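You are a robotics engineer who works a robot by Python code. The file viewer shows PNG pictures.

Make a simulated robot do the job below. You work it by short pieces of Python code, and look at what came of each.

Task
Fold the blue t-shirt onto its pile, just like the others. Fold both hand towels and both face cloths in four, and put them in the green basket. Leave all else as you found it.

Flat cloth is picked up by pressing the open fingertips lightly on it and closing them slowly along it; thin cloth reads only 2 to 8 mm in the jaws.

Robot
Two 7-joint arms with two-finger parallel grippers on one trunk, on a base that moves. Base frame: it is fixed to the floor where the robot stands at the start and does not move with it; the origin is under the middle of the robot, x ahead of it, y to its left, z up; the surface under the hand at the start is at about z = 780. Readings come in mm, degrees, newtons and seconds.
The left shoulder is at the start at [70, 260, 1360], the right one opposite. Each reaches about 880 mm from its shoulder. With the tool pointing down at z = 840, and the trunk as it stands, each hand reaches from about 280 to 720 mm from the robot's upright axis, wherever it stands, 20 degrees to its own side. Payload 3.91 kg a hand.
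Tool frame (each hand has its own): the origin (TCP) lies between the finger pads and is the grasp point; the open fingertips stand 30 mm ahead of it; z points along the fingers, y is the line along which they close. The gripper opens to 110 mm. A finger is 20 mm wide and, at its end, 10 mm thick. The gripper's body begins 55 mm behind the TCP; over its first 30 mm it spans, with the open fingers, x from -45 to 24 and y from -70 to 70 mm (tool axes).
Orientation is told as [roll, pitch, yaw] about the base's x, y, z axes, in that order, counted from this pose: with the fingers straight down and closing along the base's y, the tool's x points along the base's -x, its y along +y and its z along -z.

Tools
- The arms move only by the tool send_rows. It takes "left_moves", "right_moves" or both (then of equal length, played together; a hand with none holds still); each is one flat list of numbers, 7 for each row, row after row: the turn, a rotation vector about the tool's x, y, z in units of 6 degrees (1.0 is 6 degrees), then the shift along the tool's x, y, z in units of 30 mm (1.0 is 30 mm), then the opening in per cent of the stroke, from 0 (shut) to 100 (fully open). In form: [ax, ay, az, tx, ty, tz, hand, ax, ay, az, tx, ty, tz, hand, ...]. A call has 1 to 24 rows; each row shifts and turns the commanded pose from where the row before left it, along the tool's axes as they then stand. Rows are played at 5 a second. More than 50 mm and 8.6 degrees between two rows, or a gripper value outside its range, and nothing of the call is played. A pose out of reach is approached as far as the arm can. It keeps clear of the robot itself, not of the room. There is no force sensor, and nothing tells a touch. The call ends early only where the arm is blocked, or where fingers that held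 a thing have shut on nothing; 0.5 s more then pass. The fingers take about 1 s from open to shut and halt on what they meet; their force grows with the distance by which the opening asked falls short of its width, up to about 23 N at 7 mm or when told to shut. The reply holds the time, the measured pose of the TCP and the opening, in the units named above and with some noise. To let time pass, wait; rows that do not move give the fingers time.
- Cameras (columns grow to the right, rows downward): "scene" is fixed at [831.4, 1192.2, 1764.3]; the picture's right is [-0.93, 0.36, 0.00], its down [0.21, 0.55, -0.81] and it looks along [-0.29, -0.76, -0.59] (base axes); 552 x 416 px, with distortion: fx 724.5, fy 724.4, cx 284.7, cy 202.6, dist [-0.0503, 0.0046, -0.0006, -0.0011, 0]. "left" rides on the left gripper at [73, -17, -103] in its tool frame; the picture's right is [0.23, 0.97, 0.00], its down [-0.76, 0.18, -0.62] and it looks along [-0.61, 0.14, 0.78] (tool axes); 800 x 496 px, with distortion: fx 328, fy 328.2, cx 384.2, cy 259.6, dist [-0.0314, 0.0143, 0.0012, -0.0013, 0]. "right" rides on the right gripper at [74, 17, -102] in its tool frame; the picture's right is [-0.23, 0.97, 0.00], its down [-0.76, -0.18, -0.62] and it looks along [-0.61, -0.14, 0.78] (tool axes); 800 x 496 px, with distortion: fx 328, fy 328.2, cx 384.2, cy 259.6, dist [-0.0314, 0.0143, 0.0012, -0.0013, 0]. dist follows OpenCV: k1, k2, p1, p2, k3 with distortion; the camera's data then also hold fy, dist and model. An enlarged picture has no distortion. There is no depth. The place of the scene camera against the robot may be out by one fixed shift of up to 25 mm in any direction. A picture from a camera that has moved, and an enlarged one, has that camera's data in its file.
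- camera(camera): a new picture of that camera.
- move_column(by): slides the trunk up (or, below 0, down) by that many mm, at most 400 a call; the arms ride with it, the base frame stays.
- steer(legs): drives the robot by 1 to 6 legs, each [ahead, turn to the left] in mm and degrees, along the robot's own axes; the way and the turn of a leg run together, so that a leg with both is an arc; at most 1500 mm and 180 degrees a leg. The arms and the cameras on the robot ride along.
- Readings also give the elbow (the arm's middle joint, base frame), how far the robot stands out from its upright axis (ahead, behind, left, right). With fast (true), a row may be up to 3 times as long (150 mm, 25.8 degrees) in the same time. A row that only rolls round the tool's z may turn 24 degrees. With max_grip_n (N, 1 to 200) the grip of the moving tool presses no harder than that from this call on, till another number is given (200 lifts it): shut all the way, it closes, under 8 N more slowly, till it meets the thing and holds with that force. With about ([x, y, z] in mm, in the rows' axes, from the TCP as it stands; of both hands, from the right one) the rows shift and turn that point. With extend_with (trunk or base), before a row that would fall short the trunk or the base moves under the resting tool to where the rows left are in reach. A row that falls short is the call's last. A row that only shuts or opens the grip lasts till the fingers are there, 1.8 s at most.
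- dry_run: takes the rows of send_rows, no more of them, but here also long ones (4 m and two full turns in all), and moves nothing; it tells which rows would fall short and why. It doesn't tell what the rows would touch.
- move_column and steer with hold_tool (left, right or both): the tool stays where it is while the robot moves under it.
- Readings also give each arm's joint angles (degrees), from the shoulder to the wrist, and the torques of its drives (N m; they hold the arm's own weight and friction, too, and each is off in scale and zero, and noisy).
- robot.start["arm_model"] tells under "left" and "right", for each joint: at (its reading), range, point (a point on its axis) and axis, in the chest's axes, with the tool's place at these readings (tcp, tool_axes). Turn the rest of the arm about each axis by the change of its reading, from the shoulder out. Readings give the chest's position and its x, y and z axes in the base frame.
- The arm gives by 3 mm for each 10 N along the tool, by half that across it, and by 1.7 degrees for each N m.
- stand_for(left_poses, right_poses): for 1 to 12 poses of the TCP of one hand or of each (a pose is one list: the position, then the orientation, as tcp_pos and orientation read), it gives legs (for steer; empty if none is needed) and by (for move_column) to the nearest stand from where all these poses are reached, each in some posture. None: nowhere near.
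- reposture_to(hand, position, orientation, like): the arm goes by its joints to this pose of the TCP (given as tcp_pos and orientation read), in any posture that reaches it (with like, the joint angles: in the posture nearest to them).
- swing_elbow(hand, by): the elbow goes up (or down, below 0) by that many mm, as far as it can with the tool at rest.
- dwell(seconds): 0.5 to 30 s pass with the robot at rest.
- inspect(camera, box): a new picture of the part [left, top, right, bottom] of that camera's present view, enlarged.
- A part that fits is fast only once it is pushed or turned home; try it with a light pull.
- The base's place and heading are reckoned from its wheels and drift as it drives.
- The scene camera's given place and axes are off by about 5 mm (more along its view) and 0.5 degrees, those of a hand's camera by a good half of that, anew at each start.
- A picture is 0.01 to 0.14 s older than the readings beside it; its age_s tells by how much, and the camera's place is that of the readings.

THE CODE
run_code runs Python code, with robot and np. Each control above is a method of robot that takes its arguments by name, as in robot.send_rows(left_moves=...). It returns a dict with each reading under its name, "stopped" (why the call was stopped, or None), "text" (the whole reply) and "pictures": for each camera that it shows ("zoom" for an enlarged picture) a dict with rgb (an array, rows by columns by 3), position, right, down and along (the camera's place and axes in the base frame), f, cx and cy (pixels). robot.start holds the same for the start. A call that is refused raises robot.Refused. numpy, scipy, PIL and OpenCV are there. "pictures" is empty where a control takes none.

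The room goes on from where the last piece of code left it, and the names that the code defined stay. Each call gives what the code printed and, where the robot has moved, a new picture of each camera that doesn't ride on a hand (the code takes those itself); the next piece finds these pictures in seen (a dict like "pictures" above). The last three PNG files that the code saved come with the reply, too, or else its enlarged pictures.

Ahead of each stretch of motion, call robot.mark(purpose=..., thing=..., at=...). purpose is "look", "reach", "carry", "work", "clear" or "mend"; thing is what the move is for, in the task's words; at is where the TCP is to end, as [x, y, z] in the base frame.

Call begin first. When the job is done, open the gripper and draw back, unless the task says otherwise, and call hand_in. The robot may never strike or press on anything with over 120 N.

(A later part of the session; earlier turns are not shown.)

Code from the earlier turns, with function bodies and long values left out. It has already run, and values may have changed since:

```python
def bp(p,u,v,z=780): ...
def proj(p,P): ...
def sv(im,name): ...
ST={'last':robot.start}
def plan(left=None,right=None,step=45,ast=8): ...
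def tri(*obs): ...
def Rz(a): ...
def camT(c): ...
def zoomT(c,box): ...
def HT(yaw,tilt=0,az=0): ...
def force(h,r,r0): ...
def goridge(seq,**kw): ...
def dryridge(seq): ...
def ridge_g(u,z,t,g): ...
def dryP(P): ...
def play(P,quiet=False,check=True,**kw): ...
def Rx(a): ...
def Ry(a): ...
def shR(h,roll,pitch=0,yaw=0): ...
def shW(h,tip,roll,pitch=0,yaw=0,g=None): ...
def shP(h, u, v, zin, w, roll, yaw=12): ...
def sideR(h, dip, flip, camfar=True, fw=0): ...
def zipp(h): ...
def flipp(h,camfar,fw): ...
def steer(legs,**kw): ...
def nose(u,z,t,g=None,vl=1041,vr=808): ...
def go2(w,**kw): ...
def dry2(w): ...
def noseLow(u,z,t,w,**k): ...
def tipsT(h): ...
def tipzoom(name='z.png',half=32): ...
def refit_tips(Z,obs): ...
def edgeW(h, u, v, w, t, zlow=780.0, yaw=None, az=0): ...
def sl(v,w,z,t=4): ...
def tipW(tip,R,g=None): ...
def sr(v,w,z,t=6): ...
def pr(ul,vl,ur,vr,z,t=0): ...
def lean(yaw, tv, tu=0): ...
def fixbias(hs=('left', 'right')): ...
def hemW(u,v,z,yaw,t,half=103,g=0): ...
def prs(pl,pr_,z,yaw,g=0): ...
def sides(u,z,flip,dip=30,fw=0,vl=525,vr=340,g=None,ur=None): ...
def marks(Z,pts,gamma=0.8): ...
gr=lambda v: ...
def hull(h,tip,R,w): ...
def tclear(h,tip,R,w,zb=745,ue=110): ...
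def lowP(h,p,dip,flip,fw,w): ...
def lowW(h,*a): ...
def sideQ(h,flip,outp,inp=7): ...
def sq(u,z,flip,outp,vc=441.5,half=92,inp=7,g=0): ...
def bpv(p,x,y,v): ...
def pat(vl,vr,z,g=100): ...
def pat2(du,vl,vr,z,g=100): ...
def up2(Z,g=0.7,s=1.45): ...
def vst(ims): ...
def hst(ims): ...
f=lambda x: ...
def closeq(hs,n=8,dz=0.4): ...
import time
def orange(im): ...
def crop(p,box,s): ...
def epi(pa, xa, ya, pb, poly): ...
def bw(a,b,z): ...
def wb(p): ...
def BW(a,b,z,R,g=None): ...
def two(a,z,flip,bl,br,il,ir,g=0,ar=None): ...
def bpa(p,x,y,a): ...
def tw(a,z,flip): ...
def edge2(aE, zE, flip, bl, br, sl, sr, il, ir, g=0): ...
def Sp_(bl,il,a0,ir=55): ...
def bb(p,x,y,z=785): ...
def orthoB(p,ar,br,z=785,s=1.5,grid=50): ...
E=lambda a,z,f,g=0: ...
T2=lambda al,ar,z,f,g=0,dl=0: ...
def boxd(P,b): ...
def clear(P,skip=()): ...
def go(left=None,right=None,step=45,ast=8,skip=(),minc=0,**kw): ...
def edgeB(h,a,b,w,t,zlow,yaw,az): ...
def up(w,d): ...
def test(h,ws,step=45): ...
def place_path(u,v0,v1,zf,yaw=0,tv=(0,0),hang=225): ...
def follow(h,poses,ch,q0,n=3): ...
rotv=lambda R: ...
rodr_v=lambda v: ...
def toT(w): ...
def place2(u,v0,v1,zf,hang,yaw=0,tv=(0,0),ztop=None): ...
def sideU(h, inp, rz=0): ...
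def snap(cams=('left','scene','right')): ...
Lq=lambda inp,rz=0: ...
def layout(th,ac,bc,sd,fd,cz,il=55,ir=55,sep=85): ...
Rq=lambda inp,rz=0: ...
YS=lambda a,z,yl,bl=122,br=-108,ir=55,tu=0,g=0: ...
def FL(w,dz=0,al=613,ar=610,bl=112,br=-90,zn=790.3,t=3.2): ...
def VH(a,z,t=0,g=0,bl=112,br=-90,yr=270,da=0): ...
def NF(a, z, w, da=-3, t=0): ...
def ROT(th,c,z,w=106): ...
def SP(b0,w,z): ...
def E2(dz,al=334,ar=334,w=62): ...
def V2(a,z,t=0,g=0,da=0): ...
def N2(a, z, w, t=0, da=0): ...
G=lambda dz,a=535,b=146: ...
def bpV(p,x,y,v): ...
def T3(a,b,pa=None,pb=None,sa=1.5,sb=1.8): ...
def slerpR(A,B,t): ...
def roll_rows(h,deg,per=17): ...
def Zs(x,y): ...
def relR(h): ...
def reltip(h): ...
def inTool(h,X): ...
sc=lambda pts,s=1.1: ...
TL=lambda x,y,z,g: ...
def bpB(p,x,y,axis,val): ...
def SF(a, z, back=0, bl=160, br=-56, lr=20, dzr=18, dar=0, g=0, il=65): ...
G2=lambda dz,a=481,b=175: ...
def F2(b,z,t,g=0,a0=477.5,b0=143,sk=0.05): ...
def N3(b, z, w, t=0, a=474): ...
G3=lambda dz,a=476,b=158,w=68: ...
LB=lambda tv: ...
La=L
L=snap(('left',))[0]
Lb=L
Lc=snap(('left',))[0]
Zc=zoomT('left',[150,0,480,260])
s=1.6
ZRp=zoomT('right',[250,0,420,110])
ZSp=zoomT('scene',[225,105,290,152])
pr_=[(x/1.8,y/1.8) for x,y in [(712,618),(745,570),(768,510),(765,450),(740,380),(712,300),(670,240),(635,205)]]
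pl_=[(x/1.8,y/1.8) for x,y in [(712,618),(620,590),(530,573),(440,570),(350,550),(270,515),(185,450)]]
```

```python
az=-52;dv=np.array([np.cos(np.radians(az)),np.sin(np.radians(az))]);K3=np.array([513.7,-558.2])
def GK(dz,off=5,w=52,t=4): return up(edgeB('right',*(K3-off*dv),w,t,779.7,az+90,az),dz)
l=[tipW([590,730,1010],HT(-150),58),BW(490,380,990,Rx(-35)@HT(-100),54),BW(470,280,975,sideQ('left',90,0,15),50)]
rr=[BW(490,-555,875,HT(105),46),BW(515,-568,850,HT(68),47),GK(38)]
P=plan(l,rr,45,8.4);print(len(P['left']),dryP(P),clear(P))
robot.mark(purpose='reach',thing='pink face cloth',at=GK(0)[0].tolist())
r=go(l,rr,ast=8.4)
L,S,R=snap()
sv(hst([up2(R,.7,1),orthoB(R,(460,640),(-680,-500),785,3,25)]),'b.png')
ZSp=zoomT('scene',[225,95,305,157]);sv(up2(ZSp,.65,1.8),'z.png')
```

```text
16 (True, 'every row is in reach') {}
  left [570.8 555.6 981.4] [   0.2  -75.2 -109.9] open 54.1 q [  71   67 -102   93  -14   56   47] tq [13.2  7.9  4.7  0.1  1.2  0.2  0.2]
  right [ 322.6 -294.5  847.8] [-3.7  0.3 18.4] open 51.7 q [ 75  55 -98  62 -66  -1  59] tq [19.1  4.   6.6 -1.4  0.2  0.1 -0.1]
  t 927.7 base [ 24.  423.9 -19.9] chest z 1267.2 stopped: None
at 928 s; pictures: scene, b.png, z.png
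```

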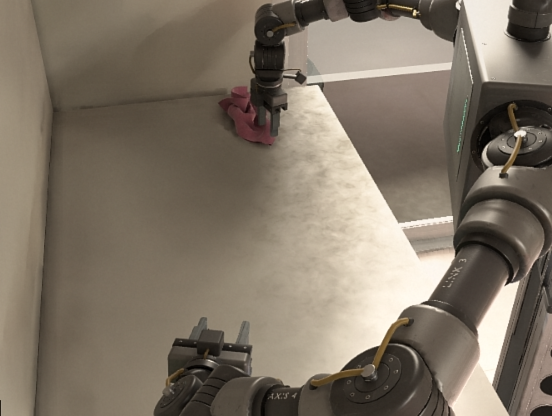

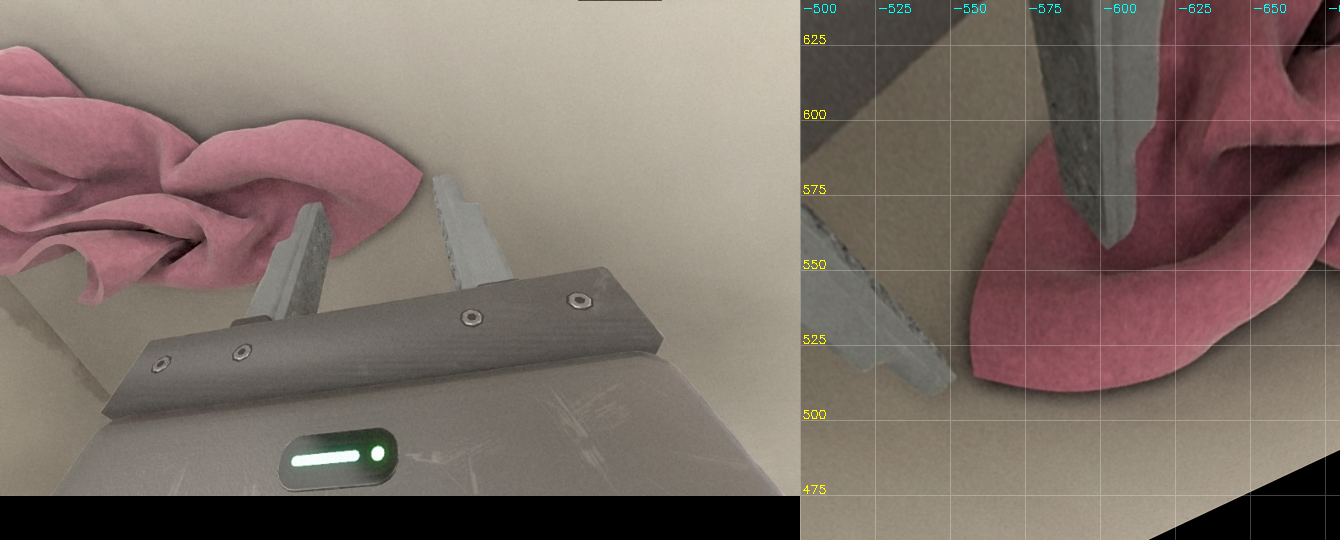

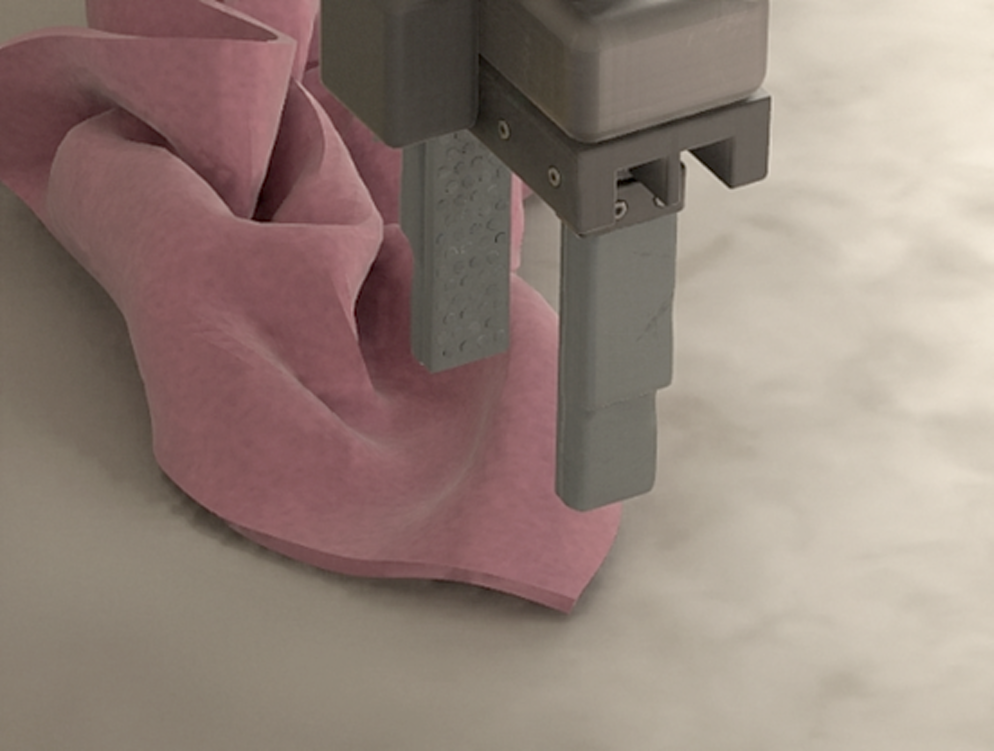

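```python
r0=ST['last']
r=go(None,[GK(12,4,54),GK(0,4,54),GK(0,4,54)],step=20,quiet=True)
print(force('right',r,r0).round(1))
r=closeq(('right',),7,0.6)
time.sleep(2)
ZRp=zoomT('right',[260,60,500,290]);ZSp=zoomT('scene',[225,95,305,157]);sv(hst([up2(ZRp,.7,1),up2(ZSp,.65,1.3)]),'z.png')
```

```text
[-1.5  0.1 -2.3]
  left [570.4 555.8 981.3] [   0.3  -75.2 -110. ] open 54.1 q [  71   67 -102   93  -14   56   47] tq [13.8  7.2  4.5  0.2  1.2  0.3  0.2]
  right [ 323.8 -296.6  813. ] [-4.1  0.3 18.3] open 7.1 q [ 71  53 -98  56 -62  -1  57] tq [16.   5.1  4.6 -1.2  0.   0.3  0.1]
  t 937.4 base [ 24.  423.9 -19.9] chest z 1267.2 stopped: None
at 937 s; pictures: scene, z.png
```

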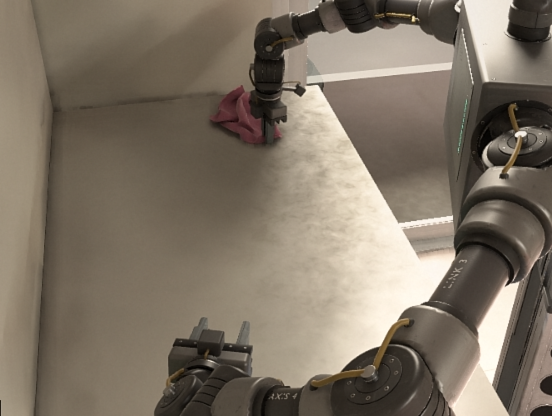

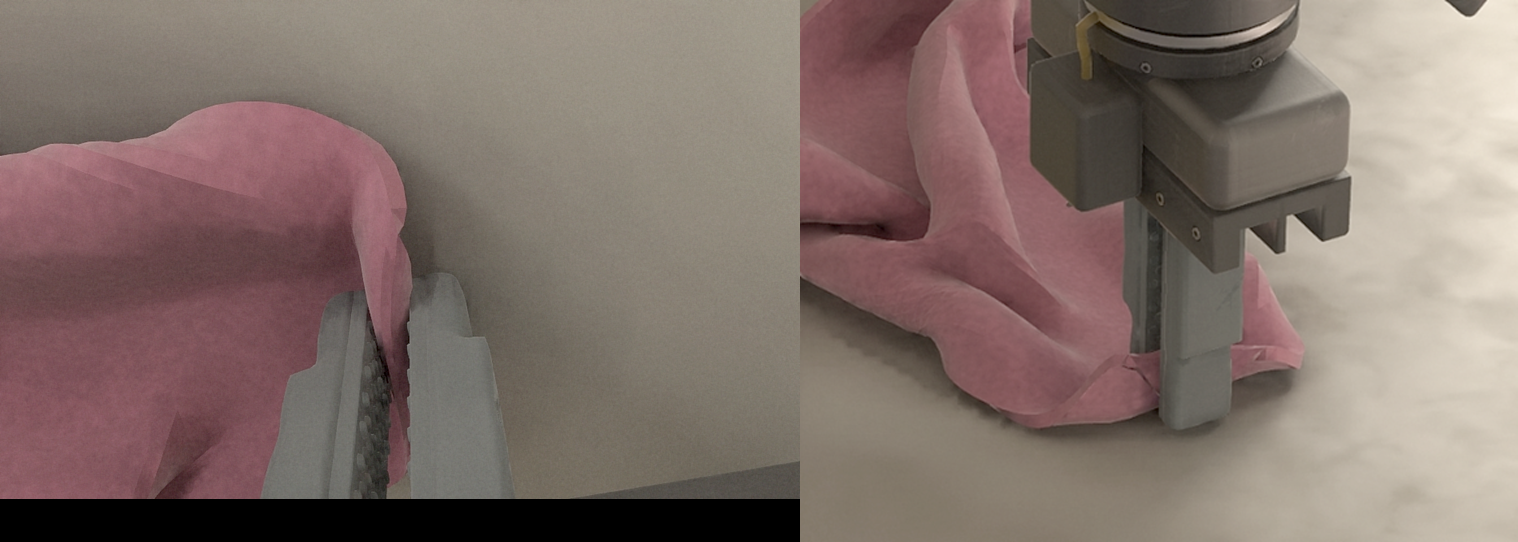

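```python
ws=[BW(530,-578,850,HT(40,3,-52),0),BW(520,-530,1000,HT(52)),BW(505,-340,1150,HT(72)),BW(500,-70,1195,HT(90))]
print(test('right',ws))
robot.mark(purpose='carry',thing='pink face cloth',at=ws[-1][0].tolist())
r=go(None,ws,step=44)
r=robot.dwell(seconds=1.5);ST['last']=r
L,S,R=snap()
ZL=zoomT('left',[270,60,470,300]);sv(hst([up2(ZL,.7,1),up2(R,.7,1)]),'b.png')
x,y=246,178
ZS=zoomT('scene',[int(x-130),int(y-110),int(x+130),int(y+110)]);sv(up2(ZS,0.7,2),'z.png')
```

```text
ok
  left [570.8 556.1 980.9] [   0.2  -75.2 -109.9] open 54.1 q [  71   67 -102   93  -14   56   47] tq [13.4  7.2  4.8  0.   1.3  0.3  0.3]
  right [ 471.6  188.5 1223.4] [ 0.5  0.2 70.2] open 6.5 q [ 132    6 -113   93  -71   41   84] tq [19.5  3.1  6.6 -5.7  0.2  0.1  0. ]
  t 942.2 base [ 24.  423.9 -19.9] chest z 1266.3 stopped: None
at 950 s; pictures: scene, b.png, z.png
```

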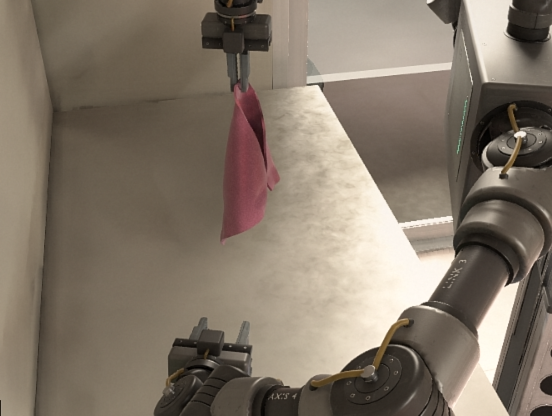

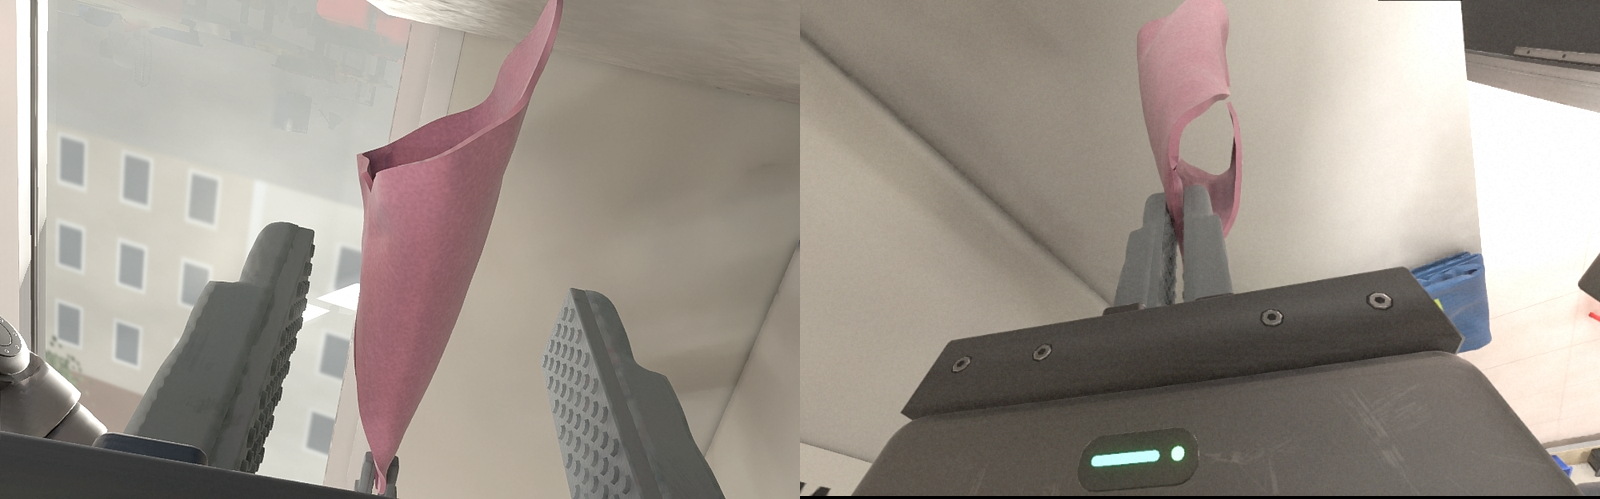

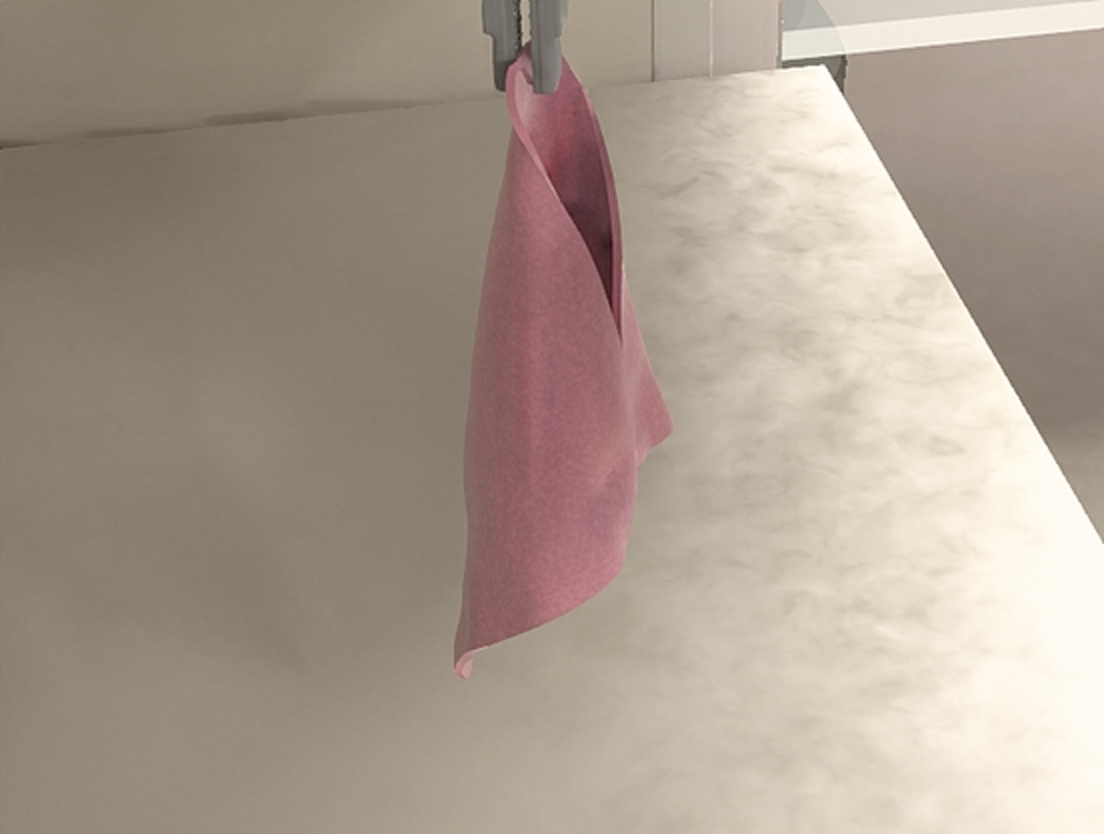

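```python
Za=zoomT('left',[310,100,400,170]);Zb=zoomT('scene',[240,140,300,225]);Zr=zoomT('right',[350,40,470,200])
sv(hst([up2(Za,.7,1.1),up2(Zb,.7,1.3)]),'b.png');sv(up2(Zr,.8,1.4),'z.png')
```

```text
at 953 s; pictures: b.png, z.png
```

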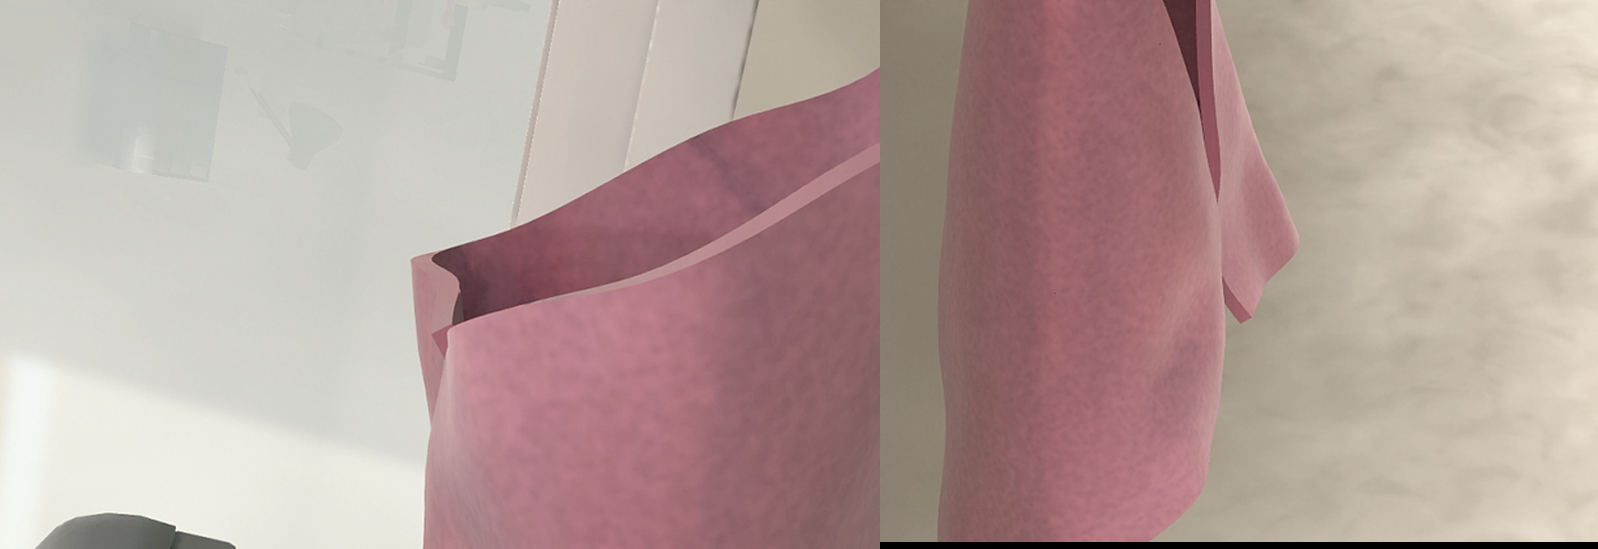

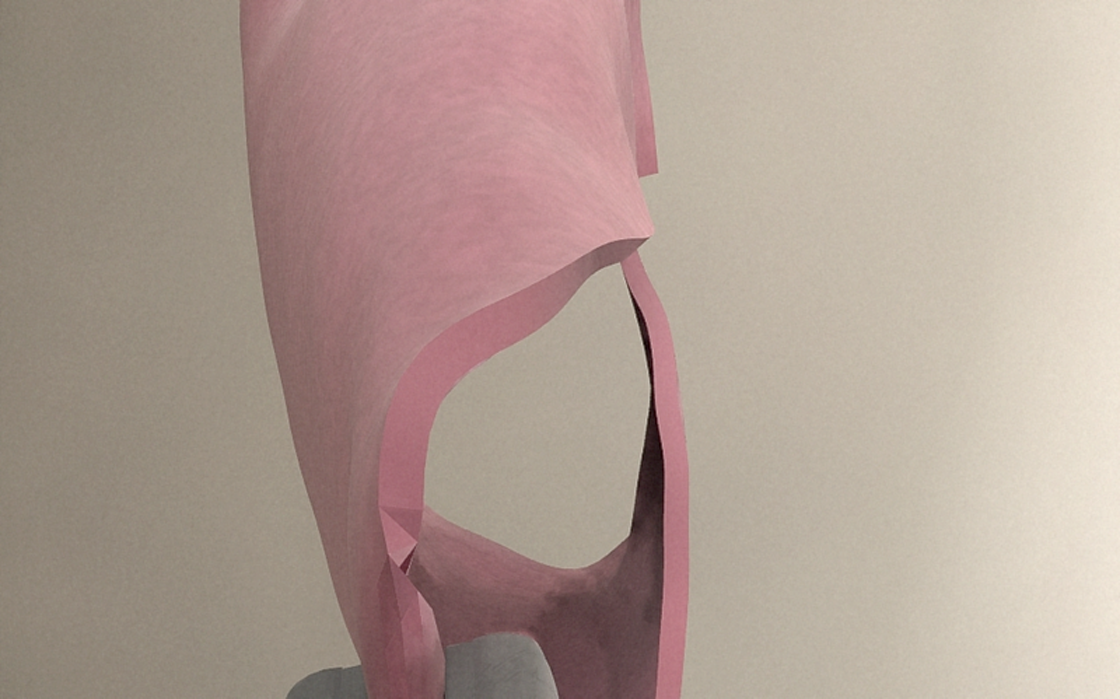

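```python
zb=lambda x,y:((x-880)/1.3,y/1.3)
X,e=tri((Zb,*zb(1250,320)),(Zr,657/1.4,173/1.4));print('corner',wb(X).round(),e,'in Za',proj(Za,np.array([X]))[0]*1.1)
X,e=tri((Zb,*zb(1299,245)),(Za,412/1.1,260/1.1));print('right wing bulge',wb(X).round(),e)
X,e=tri((Zb,*zb(1204,488)),(Za,452/1.1,327/1.1));print('left wing bulge',wb(X).round(),e)
X,e=tri((ZS,462/2,678/2),(ZL,556,0));print('C',wb(X).round(),e)
eL=[(x/1.4,y/1.4) for x,y in [(675,698),(678,500),(668,390),(655,320),(628,255)]]
for q in ((545,180),(580,235),(605,290),(620,345)):
    X,e,m=epi(ZS,q[0]/2,q[1]/2,Zr,eL);print('left wing edge',wb(X).round(),e,m*1.4)
eR=[(x/1.4,y/1.4) for x,y in [(400,520),(405,420),(450,350),(540,300),(600,255),(640,245)]]
for q in ((575,70),(595,130),(612,200),(617,280),(620,330)):
    X,e,m=epi(ZS,q[0]/2,q[1]/2,Zr,eR);print('right wing edge',wb(X).round(),e,m*1.4)
```

```text
corner [446. -77. 977.] [0.4, 0.4] in Za [433.7 314.2]
right wing bulge [ 438. -128.  971.] [1.0, 1.0]
left wing bulge [449.   1. 972.] [0.8, 0.8]
C [541. -42. 855.] [1.5, 1.5]
left wing edge [ 480.  -46. 1155.] 8.6 [674.8 698.6]
left wing edge [ 470.  -35. 1133.] 0.6 [674.8 698.6]
left wing edge [ 462.  -50. 1095.] 0.0 [677.6 508.2]
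left wing edge [ 458.  -65. 1055.] 0.0 [659.4 343. ]
right wing edge [ 484. -108. 1180.] 0.0 [509.6 316.4]
right wing edge [ 474. -104. 1151.] 0.1 [585.2 266. ]
right wing edge [ 465.  -96. 1117.] 0.0 [635.6 246.4]
right wing edge [ 463.  -88. 1078.] 0.0 [632.8 246.4]
right wing edge [ 460.  -81. 1053.] 0.1 [631.4 246.4]
at 953 s; pictures: none, as the robot has not moved
```

```python
Rl=Rz(25)@sideQ('left',90,0,4)
pl=np.array([520,-20,1010.])-125*Rl[:,2]
l=[BW(*pl,Rl,36)];rr=[BW(500,-70,1195,HT(-30))]
P=plan(l,rr,45,8.4);print(len(P['left']),dryP(P))
robot.mark(purpose='reach',thing='pink face cloth',at=BW(520,-20,995,Rl)[0].tolist())
r=go(l,rr,ast=8.4)
r=robot.dwell(seconds=1.0);ST['last']=r
L,S,R=snap()
ZL=zoomT('left',[240,40,540,300]);sv(hst([up2(ZL,.7,1),up2(R,.7,1)]),'b.png')
ZS=zoomT('scene',[int(x-130),int(y-110),int(x+130),int(y+110)]);sv(up2(ZS,0.7,2),'z.png')
```

```text
15 (False, 'right hand would fall short: row 12, 13, 14, 15 (row 12: joint 5, 7 at its end (1 is at the shoulder); short by 0.0 mm and 4.0 degrees; another posture of the arm reaches the last pose; with extend_with the robot looks for a place from which the rows are in reach)')
Traceback (most recent call last):
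  File "code324", line 6, in <module>
    r=go(l,rr,ast=8.4)
  File "code193", line 20, in go
    return play(P,**kw)
  File "code55", line 11, in play
    if not ok: raise RuntimeError('not played: '+t)
               ^^^^^^^^^^^^^^^^^^^^^^^^^^^^^^^^^^^^
RuntimeError: not played: right hand would fall short: row 12, 13, 14, 15 (row 12: joint 5, 7 at its end (1 is at the shoulder); short by 0.0 mm and 4.0 degrees; another posture of the arm reaches the last pose; with extend_with the robot looks for a place from which the rows are in reach)
at 953 s; pictures: scene
```

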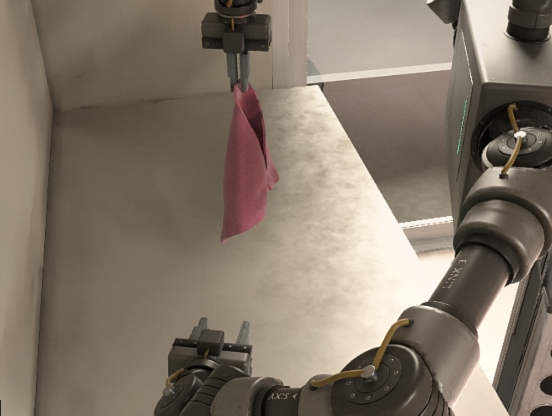

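```python
for a_,b_,yw in ((540,-170,-10),(540,-170,-18),(540,-200,-20),(560,-200,-25),(540,-150,-5)):
    Rl=Rz(30)@sideQ('left',90,0,4)
    tg=np.array([a_+10,b_+50,1010.])
    l=[BW(*(tg-120*Rl[:,2]),Rl,36),BW(*(tg+20*Rl[:,2]),Rl,36)];rr=[BW(a_,b_,1195,HT(yw))]*2
    P=plan(l,rr,45,8.4);print(a_,b_,yw,len(P['left']),dryP(P)[1][:120])
```

```text
540 -170 -10 16 every row is in reach
540 -170 -18 17 every row is in reach
540 -200 -20 18 every row is in reach
560 -200 -25 18 every row is in reach
540 -150 -5 16 every row is in reach
at 953 s; pictures: scene
```

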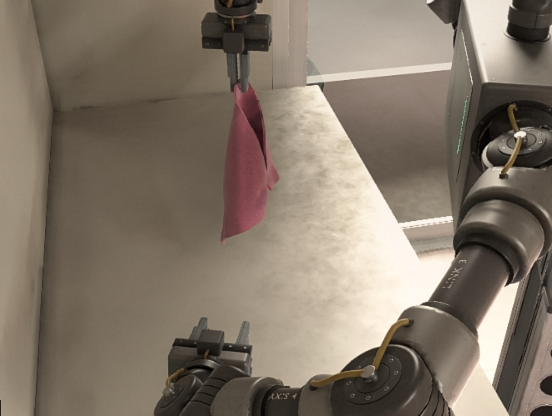

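```python
Rl=Rz(28)@sideQ('left',90,0,2)
tg=np.array([555,-130,1015.])
l=[BW(*(tg-105*Rl[:,2]),Rl,32)];rr=[BW(540,-180,1195,HT(-18))]
robot.mark(purpose='reach',thing='pink face cloth',at=BW(555,-135,995,Rl)[0].tolist())
r=go(l,rr,ast=8)
r=robot.dwell(seconds=1.0);ST['last']=r
L,S,R=snap()
ZL=zoomT('left',[200,0,560,300]);sv(hst([up2(ZL,.7,1),up2(R,.7,1)]),'b.png')
x,y=proj(S,np.array([bw(540,-150,1020)]))[0]
ZS=zoomT('scene',[int(x-110),int(y-95),int(x+110),int(y+95)]);sv(up2(ZS,0.7,2),'z.png')
```

```text
left [ 483.3  244.7 1018.3] [ -4.3 -88.1 -77.6] open 37.1 q [ 52  35 -91 115  16 -13  52] tq [15.   2.4  4.5  3.6  1.8  0.2  0.2]
  right [ 471.9   68.6 1222.1] [ -0.3   0.3 -37.7] open 6.5 q [ 127   18 -112   88  -84   36  173] tq [21.5 -0.2  6.9 -4.4  0.2  0.2 -0.1]
  t 956.7 base [ 24.  423.9 -19.9] chest z 1266.3 stopped: None
  err right [ 1.3 -2.3 -2.9]
at 963 s; pictures: scene, b.png, z.png
```

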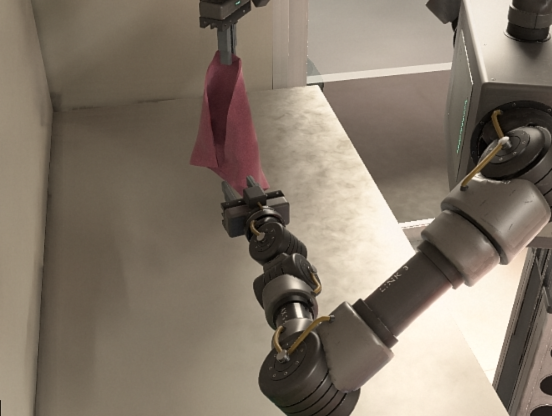

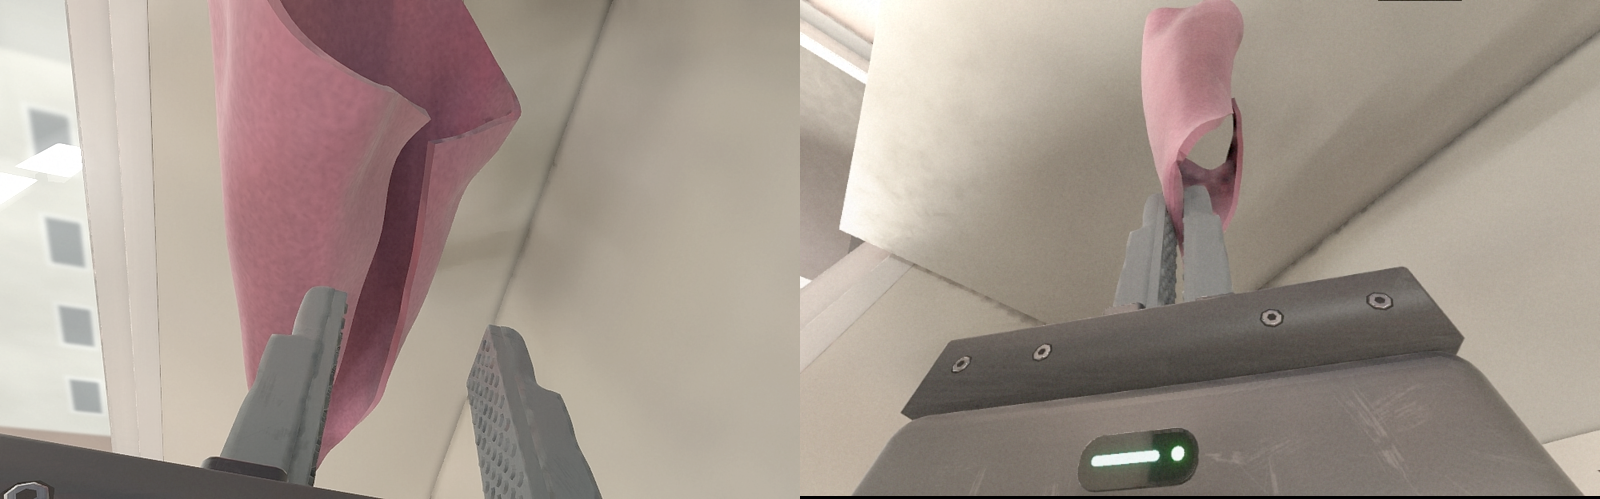

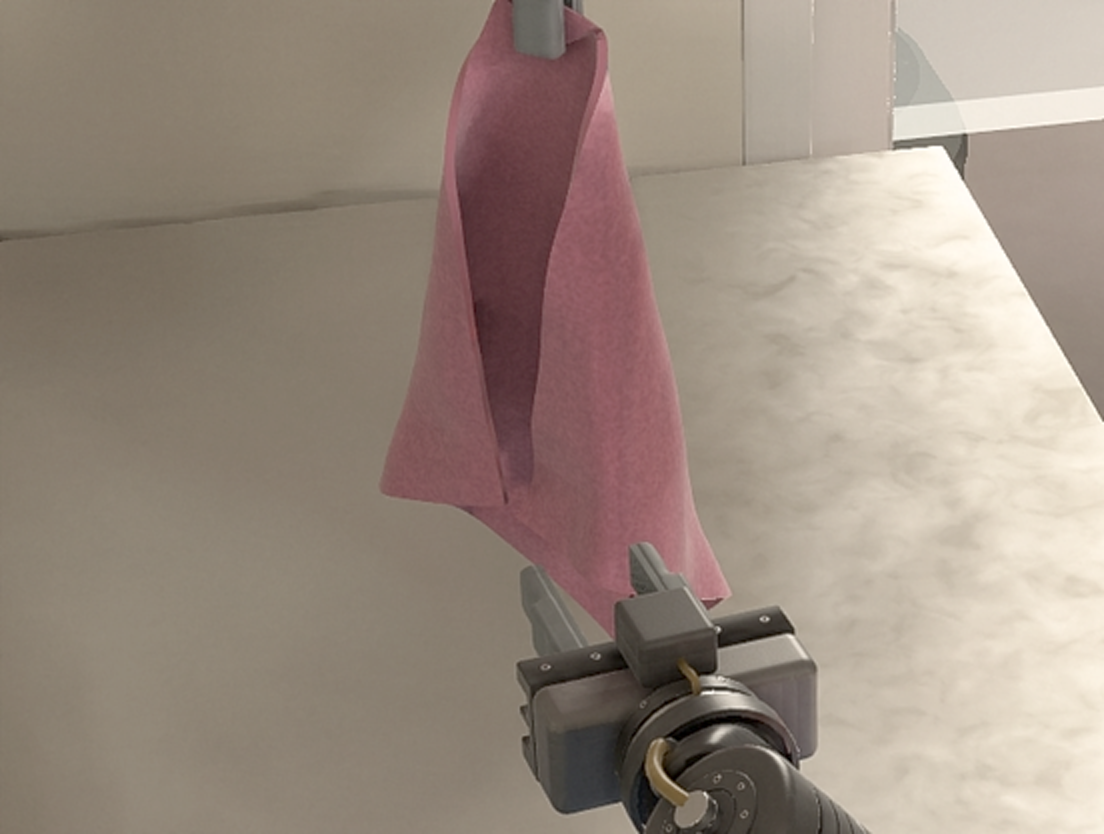

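```python
Za=zoomT('left',[310,30,490,200]);Zb=zoomT('scene',[185,110,255,190])
sv(hst([up2(Za,.7,1.1),up2(Zb,.7,1.3)]),'b.png')
```

```text
at 963 s; pictures: b.png
```

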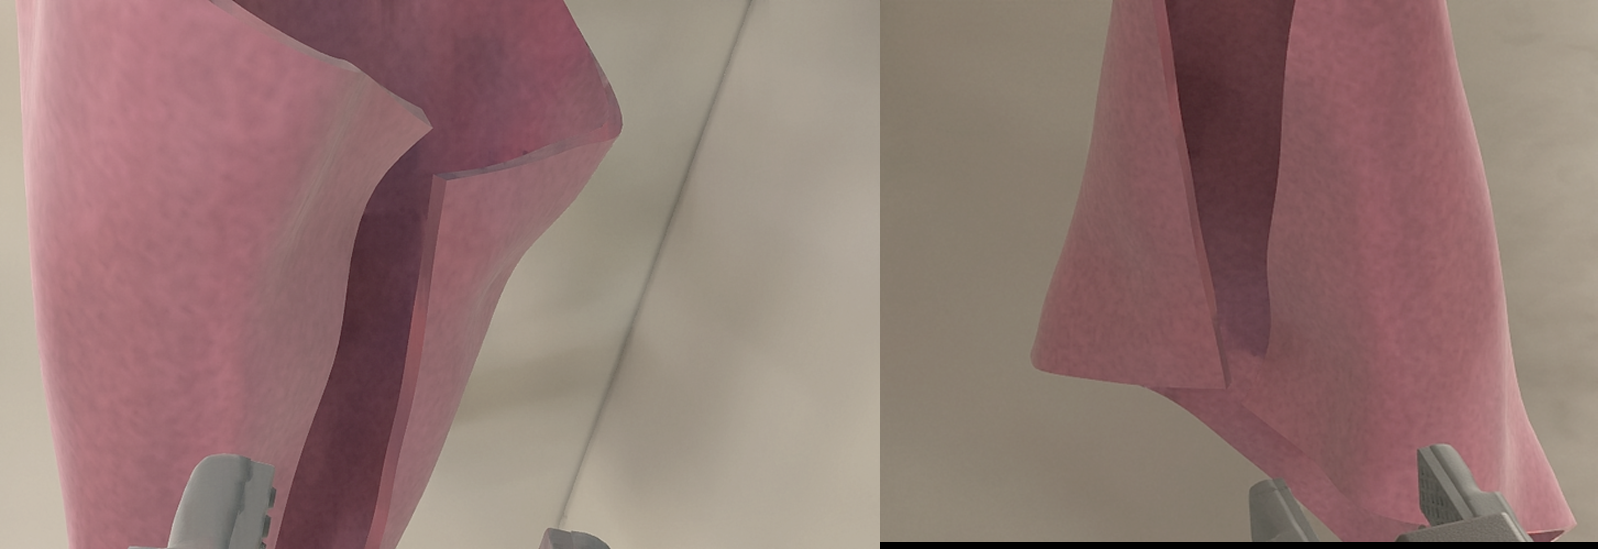

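```python
X,e=tri((Zb,*zb(1226,388)),(Za,440/1.1,178/1.1));Ka=wb(X);print('Ka',Ka.round(),e)
X,e=tri((Zb,*zb(1222,348)),(Za,432/1.1,127/1.1));print('Kb',(wb(X)-Ka).round(),e)
X,e=tri((Zb,*zb(1031,358)),(Za,622/1.1,128/1.1));print('bulge',(wb(X)-Ka).round(),e)
dn_=sc([(440,178),(500,167),(560,150),(615,135)])
for q in ((1180,387),(1130,384),(1080,378)):
    X,e,m=epi(Zb,*zb(*q),Za,dn_);print('dn',(wb(X)-Ka).round(),e)
up_=sc([(440,178),(428,250),(418,330),(405,410),(392,480),(378,548)])
for q in ((1215,325),(1203,260),(1190,180),(1175,90)):
    X,e,m=epi(Zb,*zb(*q),Za,up_);print('up',(wb(X)-Ka).round(),e,m*1.1)
ot=sc([(432,127),(390,165),(362,210),(348,270),(340,340),(315,410),(295,470),(280,540)])
for q in ((1268,352),(1270,300),(1270,240),(1280,160),(1288,60)):
    X,e,m=epi(Zb,*zb(*q),Za,ot);print('other',(wb(X)-Ka).round(),e,m*1.1)
```

```text
Ka [ 561. -134.  983.] [0.3, 0.3]
Kb [  9. -26.  -5.] [2.1, 2.1]
bulge [ 67. -29. -14.] [0.4, 0.4]
dn [15. -3. -3.] 0.0
dn [31. -9. -7.] 0.1
dn [ 49. -16. -10.] 0.1
up [ 3. -2. 21.] 0.0 [424.6 280.5]
up [ 5.  0. 44.] 0.0 [409.2 382.8]
up [ 7. -0. 71.] 0.0 [390.5 488.4]
up [13. -9. 94.] 1.3 [378.4 547.8]
other [-11.  -9.   8.] 0.0 [368.5 199.1]
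other [-13.  -7.  27.] 0.0 [345.4 290.4]
other [-14.  -7.  48.] 0.0 [323.4 387.2]
other [-19.  -3.  77.] 0.0 [287.1 504.9]
other [-14. -22.  97.] 4.6 [280.5 540.1]
at 963 s; pictures: none, as the robot has not moved
```

```python
for rz in (54,50,45):
    Rl=Rz(rz)@sideQ('left',90,0,0);t0=Ka+[3,0,24]
    TL=lambda x,y,z,g: BW(*(t0+Rl@np.array([x,y,z])),Rl,g)
    ws=[TL(0,14,-70,28),TL(0,9,-22,26),TL(0,7,30,26)];t=test('left',ws);print(rz,t)
    if t=='ok':break
r=go(ws[:2],step=35)
L,S,R=snap()
ZL2=zoomT('left',[270,60,500,290]);Zb2=zoomT('scene',[185,110,275,210]);sv(hst([up2(ZL2,.7,1.1),up2(Zb2,.7,1.3)]),'b.png')
```

```text
54 ok
code55:20: UserWarning: Gimbal lock detected. Setting third angle to zero since it is not possible to uniquely determine all angles.
  if not quiet: show(r)
  left [ 488.1  152.3 1006.6] [-55.7 -90.    0. ] open 28.9 q [ 38  11 -85 103  44 -33  23] tq [14.  -4.2  3.4  5.   0.8  0.5  0.2]
  right [ 471.5   68.3 1222.2] [ -0.2   0.2 -37.7] open 6.5 q [ 127   18 -112   88  -84   36  173] tq [21.  -0.4  7.  -4.2  0.2  0.2 -0. ]
  t 965.0 base [ 24.  423.9 -19.9] chest z 1266.7 stopped: None
at 967 s; pictures: scene, b.png
```

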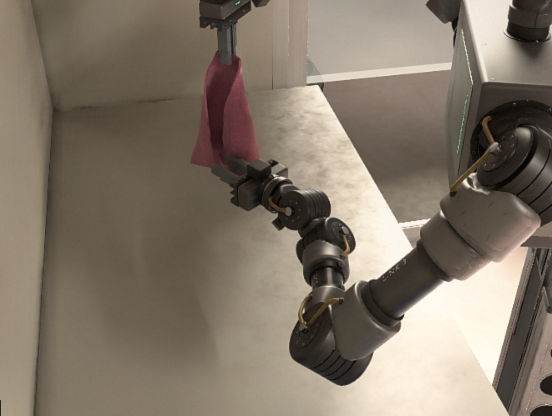

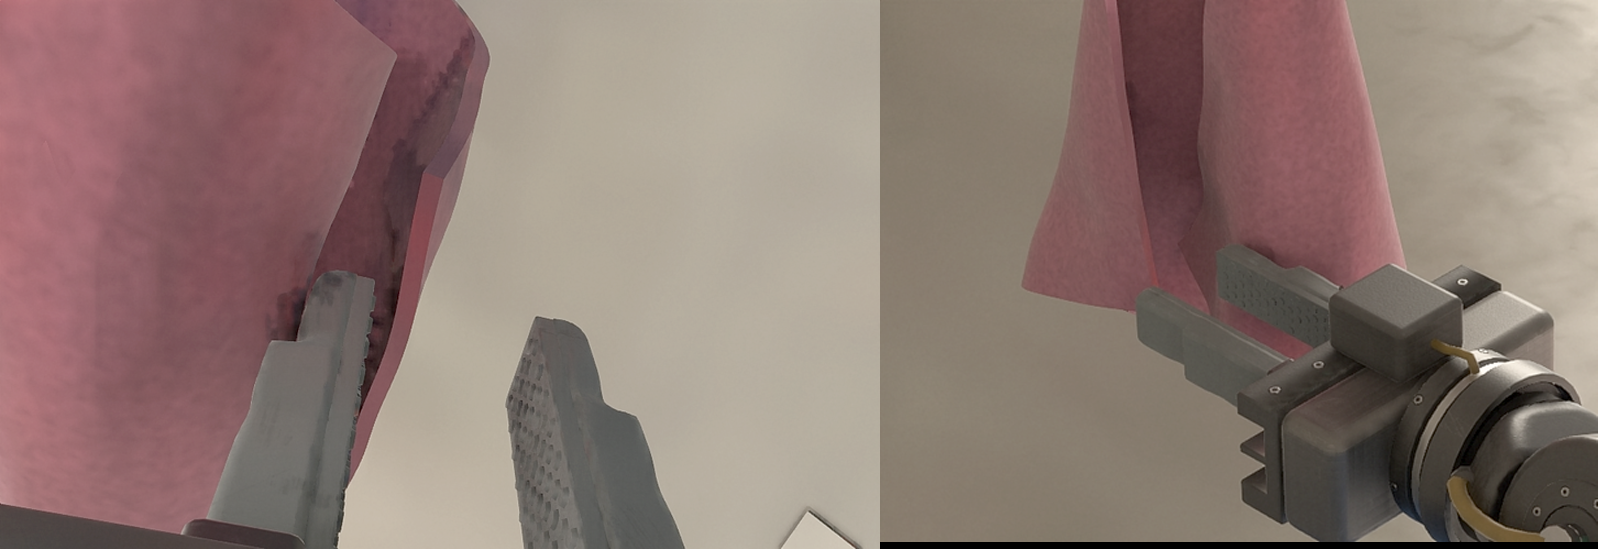

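```python
X,e=tri((ZL2,433/1.1,175/1.1),(Za,440/1.1,178/1.1));print('Ka',inTool('left',X),e)
for q in ((420,240),(405,310),(385,380),(365,440)):
    X,e,m=epi(ZL2,q[0]/1.1,q[1]/1.1,Za,up_);print('up',inTool('left',X),e)
for q in ((455,140),(475,90)):
    X,e,m=epi(ZL2,q[0]/1.1,q[1]/1.1,Za,dn_);print('dn',inTool('left',X),e)
print(ST['last']['left_opening'])
```

```text
Ka [25. -9. 12.] [1.6, 1.6]
up [16. -8. 11.] 0.0
up [-1. -8. 15.] 0.1
up [-22.  -8.  21.] 0.0
up [-45.  -9.  28.] 0.0
dn [28. -4. 36.] 0.1
dn [32. -0. 66.] 0.0
28.9
at 967 s; pictures: none, as the robot has not moved
```

```python
r=go([TL(0,8.5,0,26),TL(0,9.5,26,25)],step=14,quiet=True)
L,S,R=snap()
ZL3=zoomT('left',[270,60,500,290]);Zb3=zoomT('scene',[185,110,275,210]);sv(hst([up2(ZL3,.7,1.1),up2(Zb3,.7,1.3)]),'b.png')
```

```text
at 971 s; pictures: scene, b.png
```

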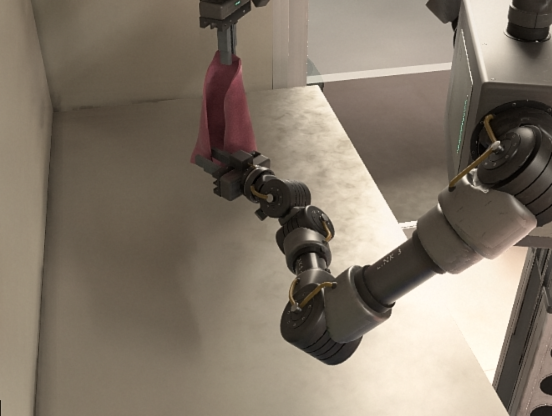

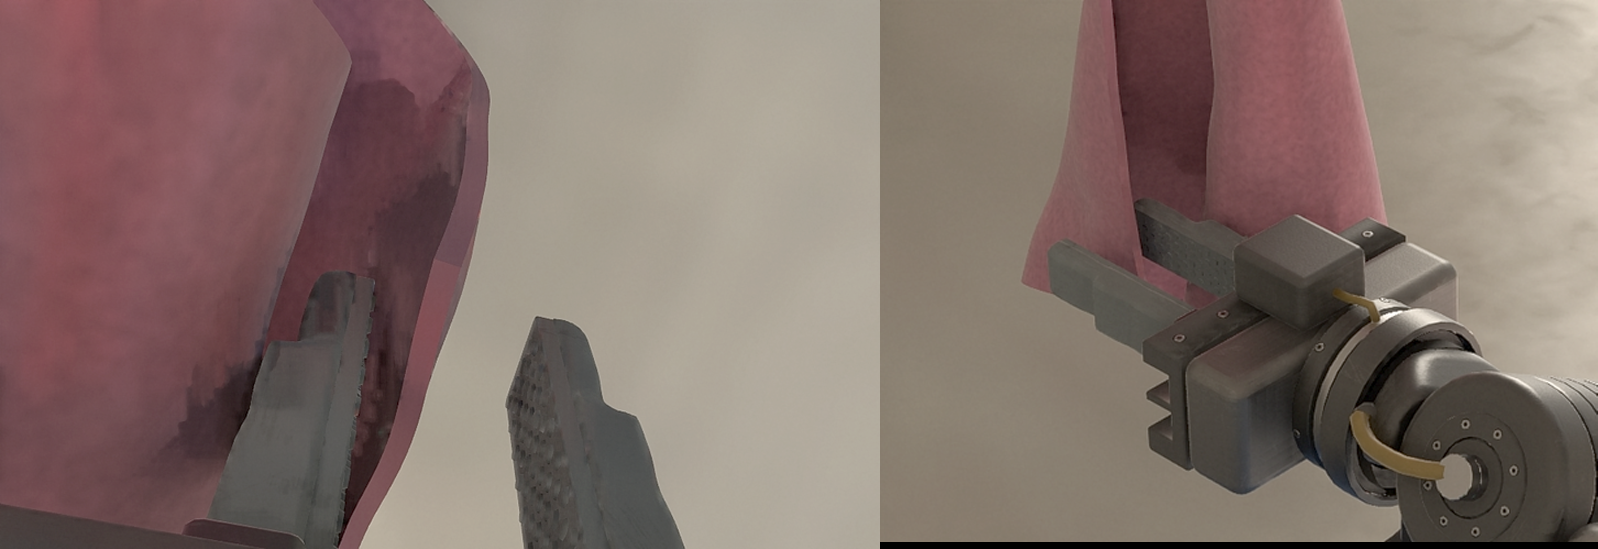

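```python
eS=[zb(*q) for q in [(1143,275),(1135,220),(1127,150),(1120,80)]]
for q in ((440,300),(420,380),(390,470)):
    X,e,m=epi(ZL3,q[0]/1.1,q[1]/1.1,Zb3,eS);print('edge',inTool('left',X),e)
r=go([TL(0,9,32,20),TL(0,7,34,9),TL(0,6,34,0),TL(0,6,34,0)],step=14)
L,S,R=snap()
ZL3=zoomT('left',[270,60,500,290]);Zb3=zoomT('scene',[185,110,275,210]);sv(hst([up2(ZL3,.7,1.1),up2(Zb3,.7,1.3)]),'b.png')
print(reltip('left'))
```

```text
edge [ 13.  -6. -15.] 2.8
edge [  3.  -4. -20.] 0.1
edge [-20.  -5. -16.] 0.1
  left [ 516.5  105.8 1006.3] [-18.7 -89.9 -36.9] open 3.7 q [ 42   6 -83  92  38 -31  31] tq [15.7 -6.5  3.5  4.3  1.   0.5  0.2]
  right [ 471.9   68.6 1222.1] [ -0.3   0.3 -37.7] open 6.5 q [ 127   18 -112   88  -84   36  173] tq [21.  -0.8  6.5 -4.5  0.1  0.2  0. ]
  t 976.9 base [ 24.  423.9 -19.9] chest z 1266.8 stopped: None
[ 595.1 -149.4 1007.4]
at 977 s; pictures: scene, b.png
```

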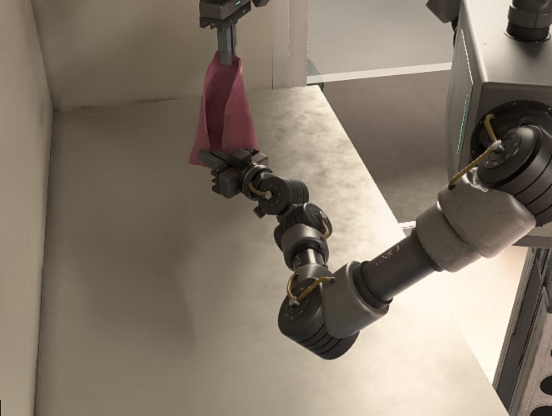

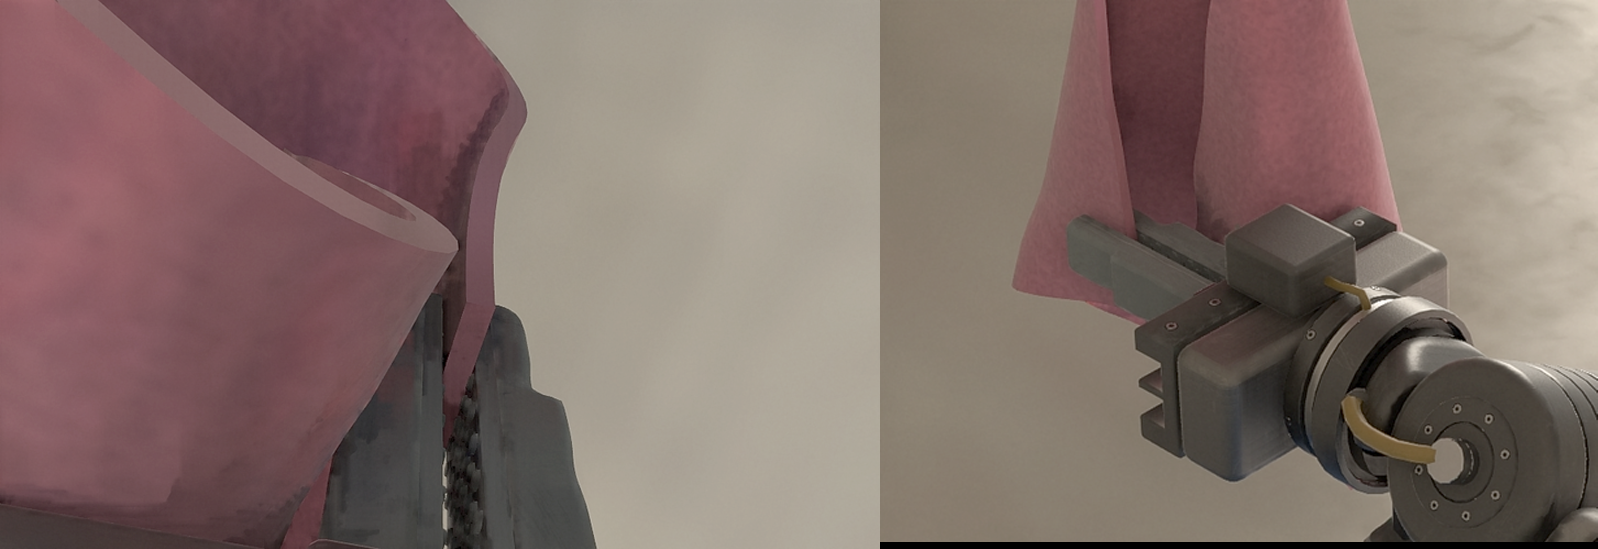

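```python
l=[BW(590,-80,1030,Rz(38)@sideQ('left',90,0,20),0),BW(585,70,1060,Rz(18)@sideQ('left',90,0,50)),BW(580,240,1075,sideQ('left',90,0,80))]
rr=[BW(550,-150,1175,HT(16,5,20),0),BW(565,-70,1130,Rz(-35)@sideQ('right',90,0,70)),BW(580,35,1068,sideQ('right',90,0,48))]
P=plan(l,rr,45,8.4);print(len(P['left']),dryP(P),clear(P))
robot.mark(purpose='work',thing='pink face cloth',at=l[-1][0].tolist())
r=go(l,rr,ast=8)
r=robot.dwell(seconds=1.0);ST['last']=r
L,S,R=snap()
sv(hst([up2(L,.7,1),up2(R,.7,1)]),'b.png')
ZS=zoomT('scene',[60,150,320,400]);sv(up2(ZS,0.7,2),'z.png')
```

```text
15 (True, 'every row is in reach') {}
  left [ 652.4  457.6 1103.8] [   0.    -9.9 -109.8] open 3.7 q [ 113   32 -112   88  -72   25   58] tq [20.  -3.   4.2 -3.3  0.2 -0.1  0.2]
  right [ 573.8  240.6 1087. ] [  0.4 -41.9  69.9] open 6.5 q [ 105   17 -115   88  -26   24   86] tq [24.5 -0.3  8.6 -3.2  1.5  0.3  0. ]
  t 981.5 base [ 24.  423.9 -19.9] chest z 1267.3 stopped: None
  err right [-0.5  0.3 -3.3]
at 984 s; pictures: scene, b.png, z.png
```

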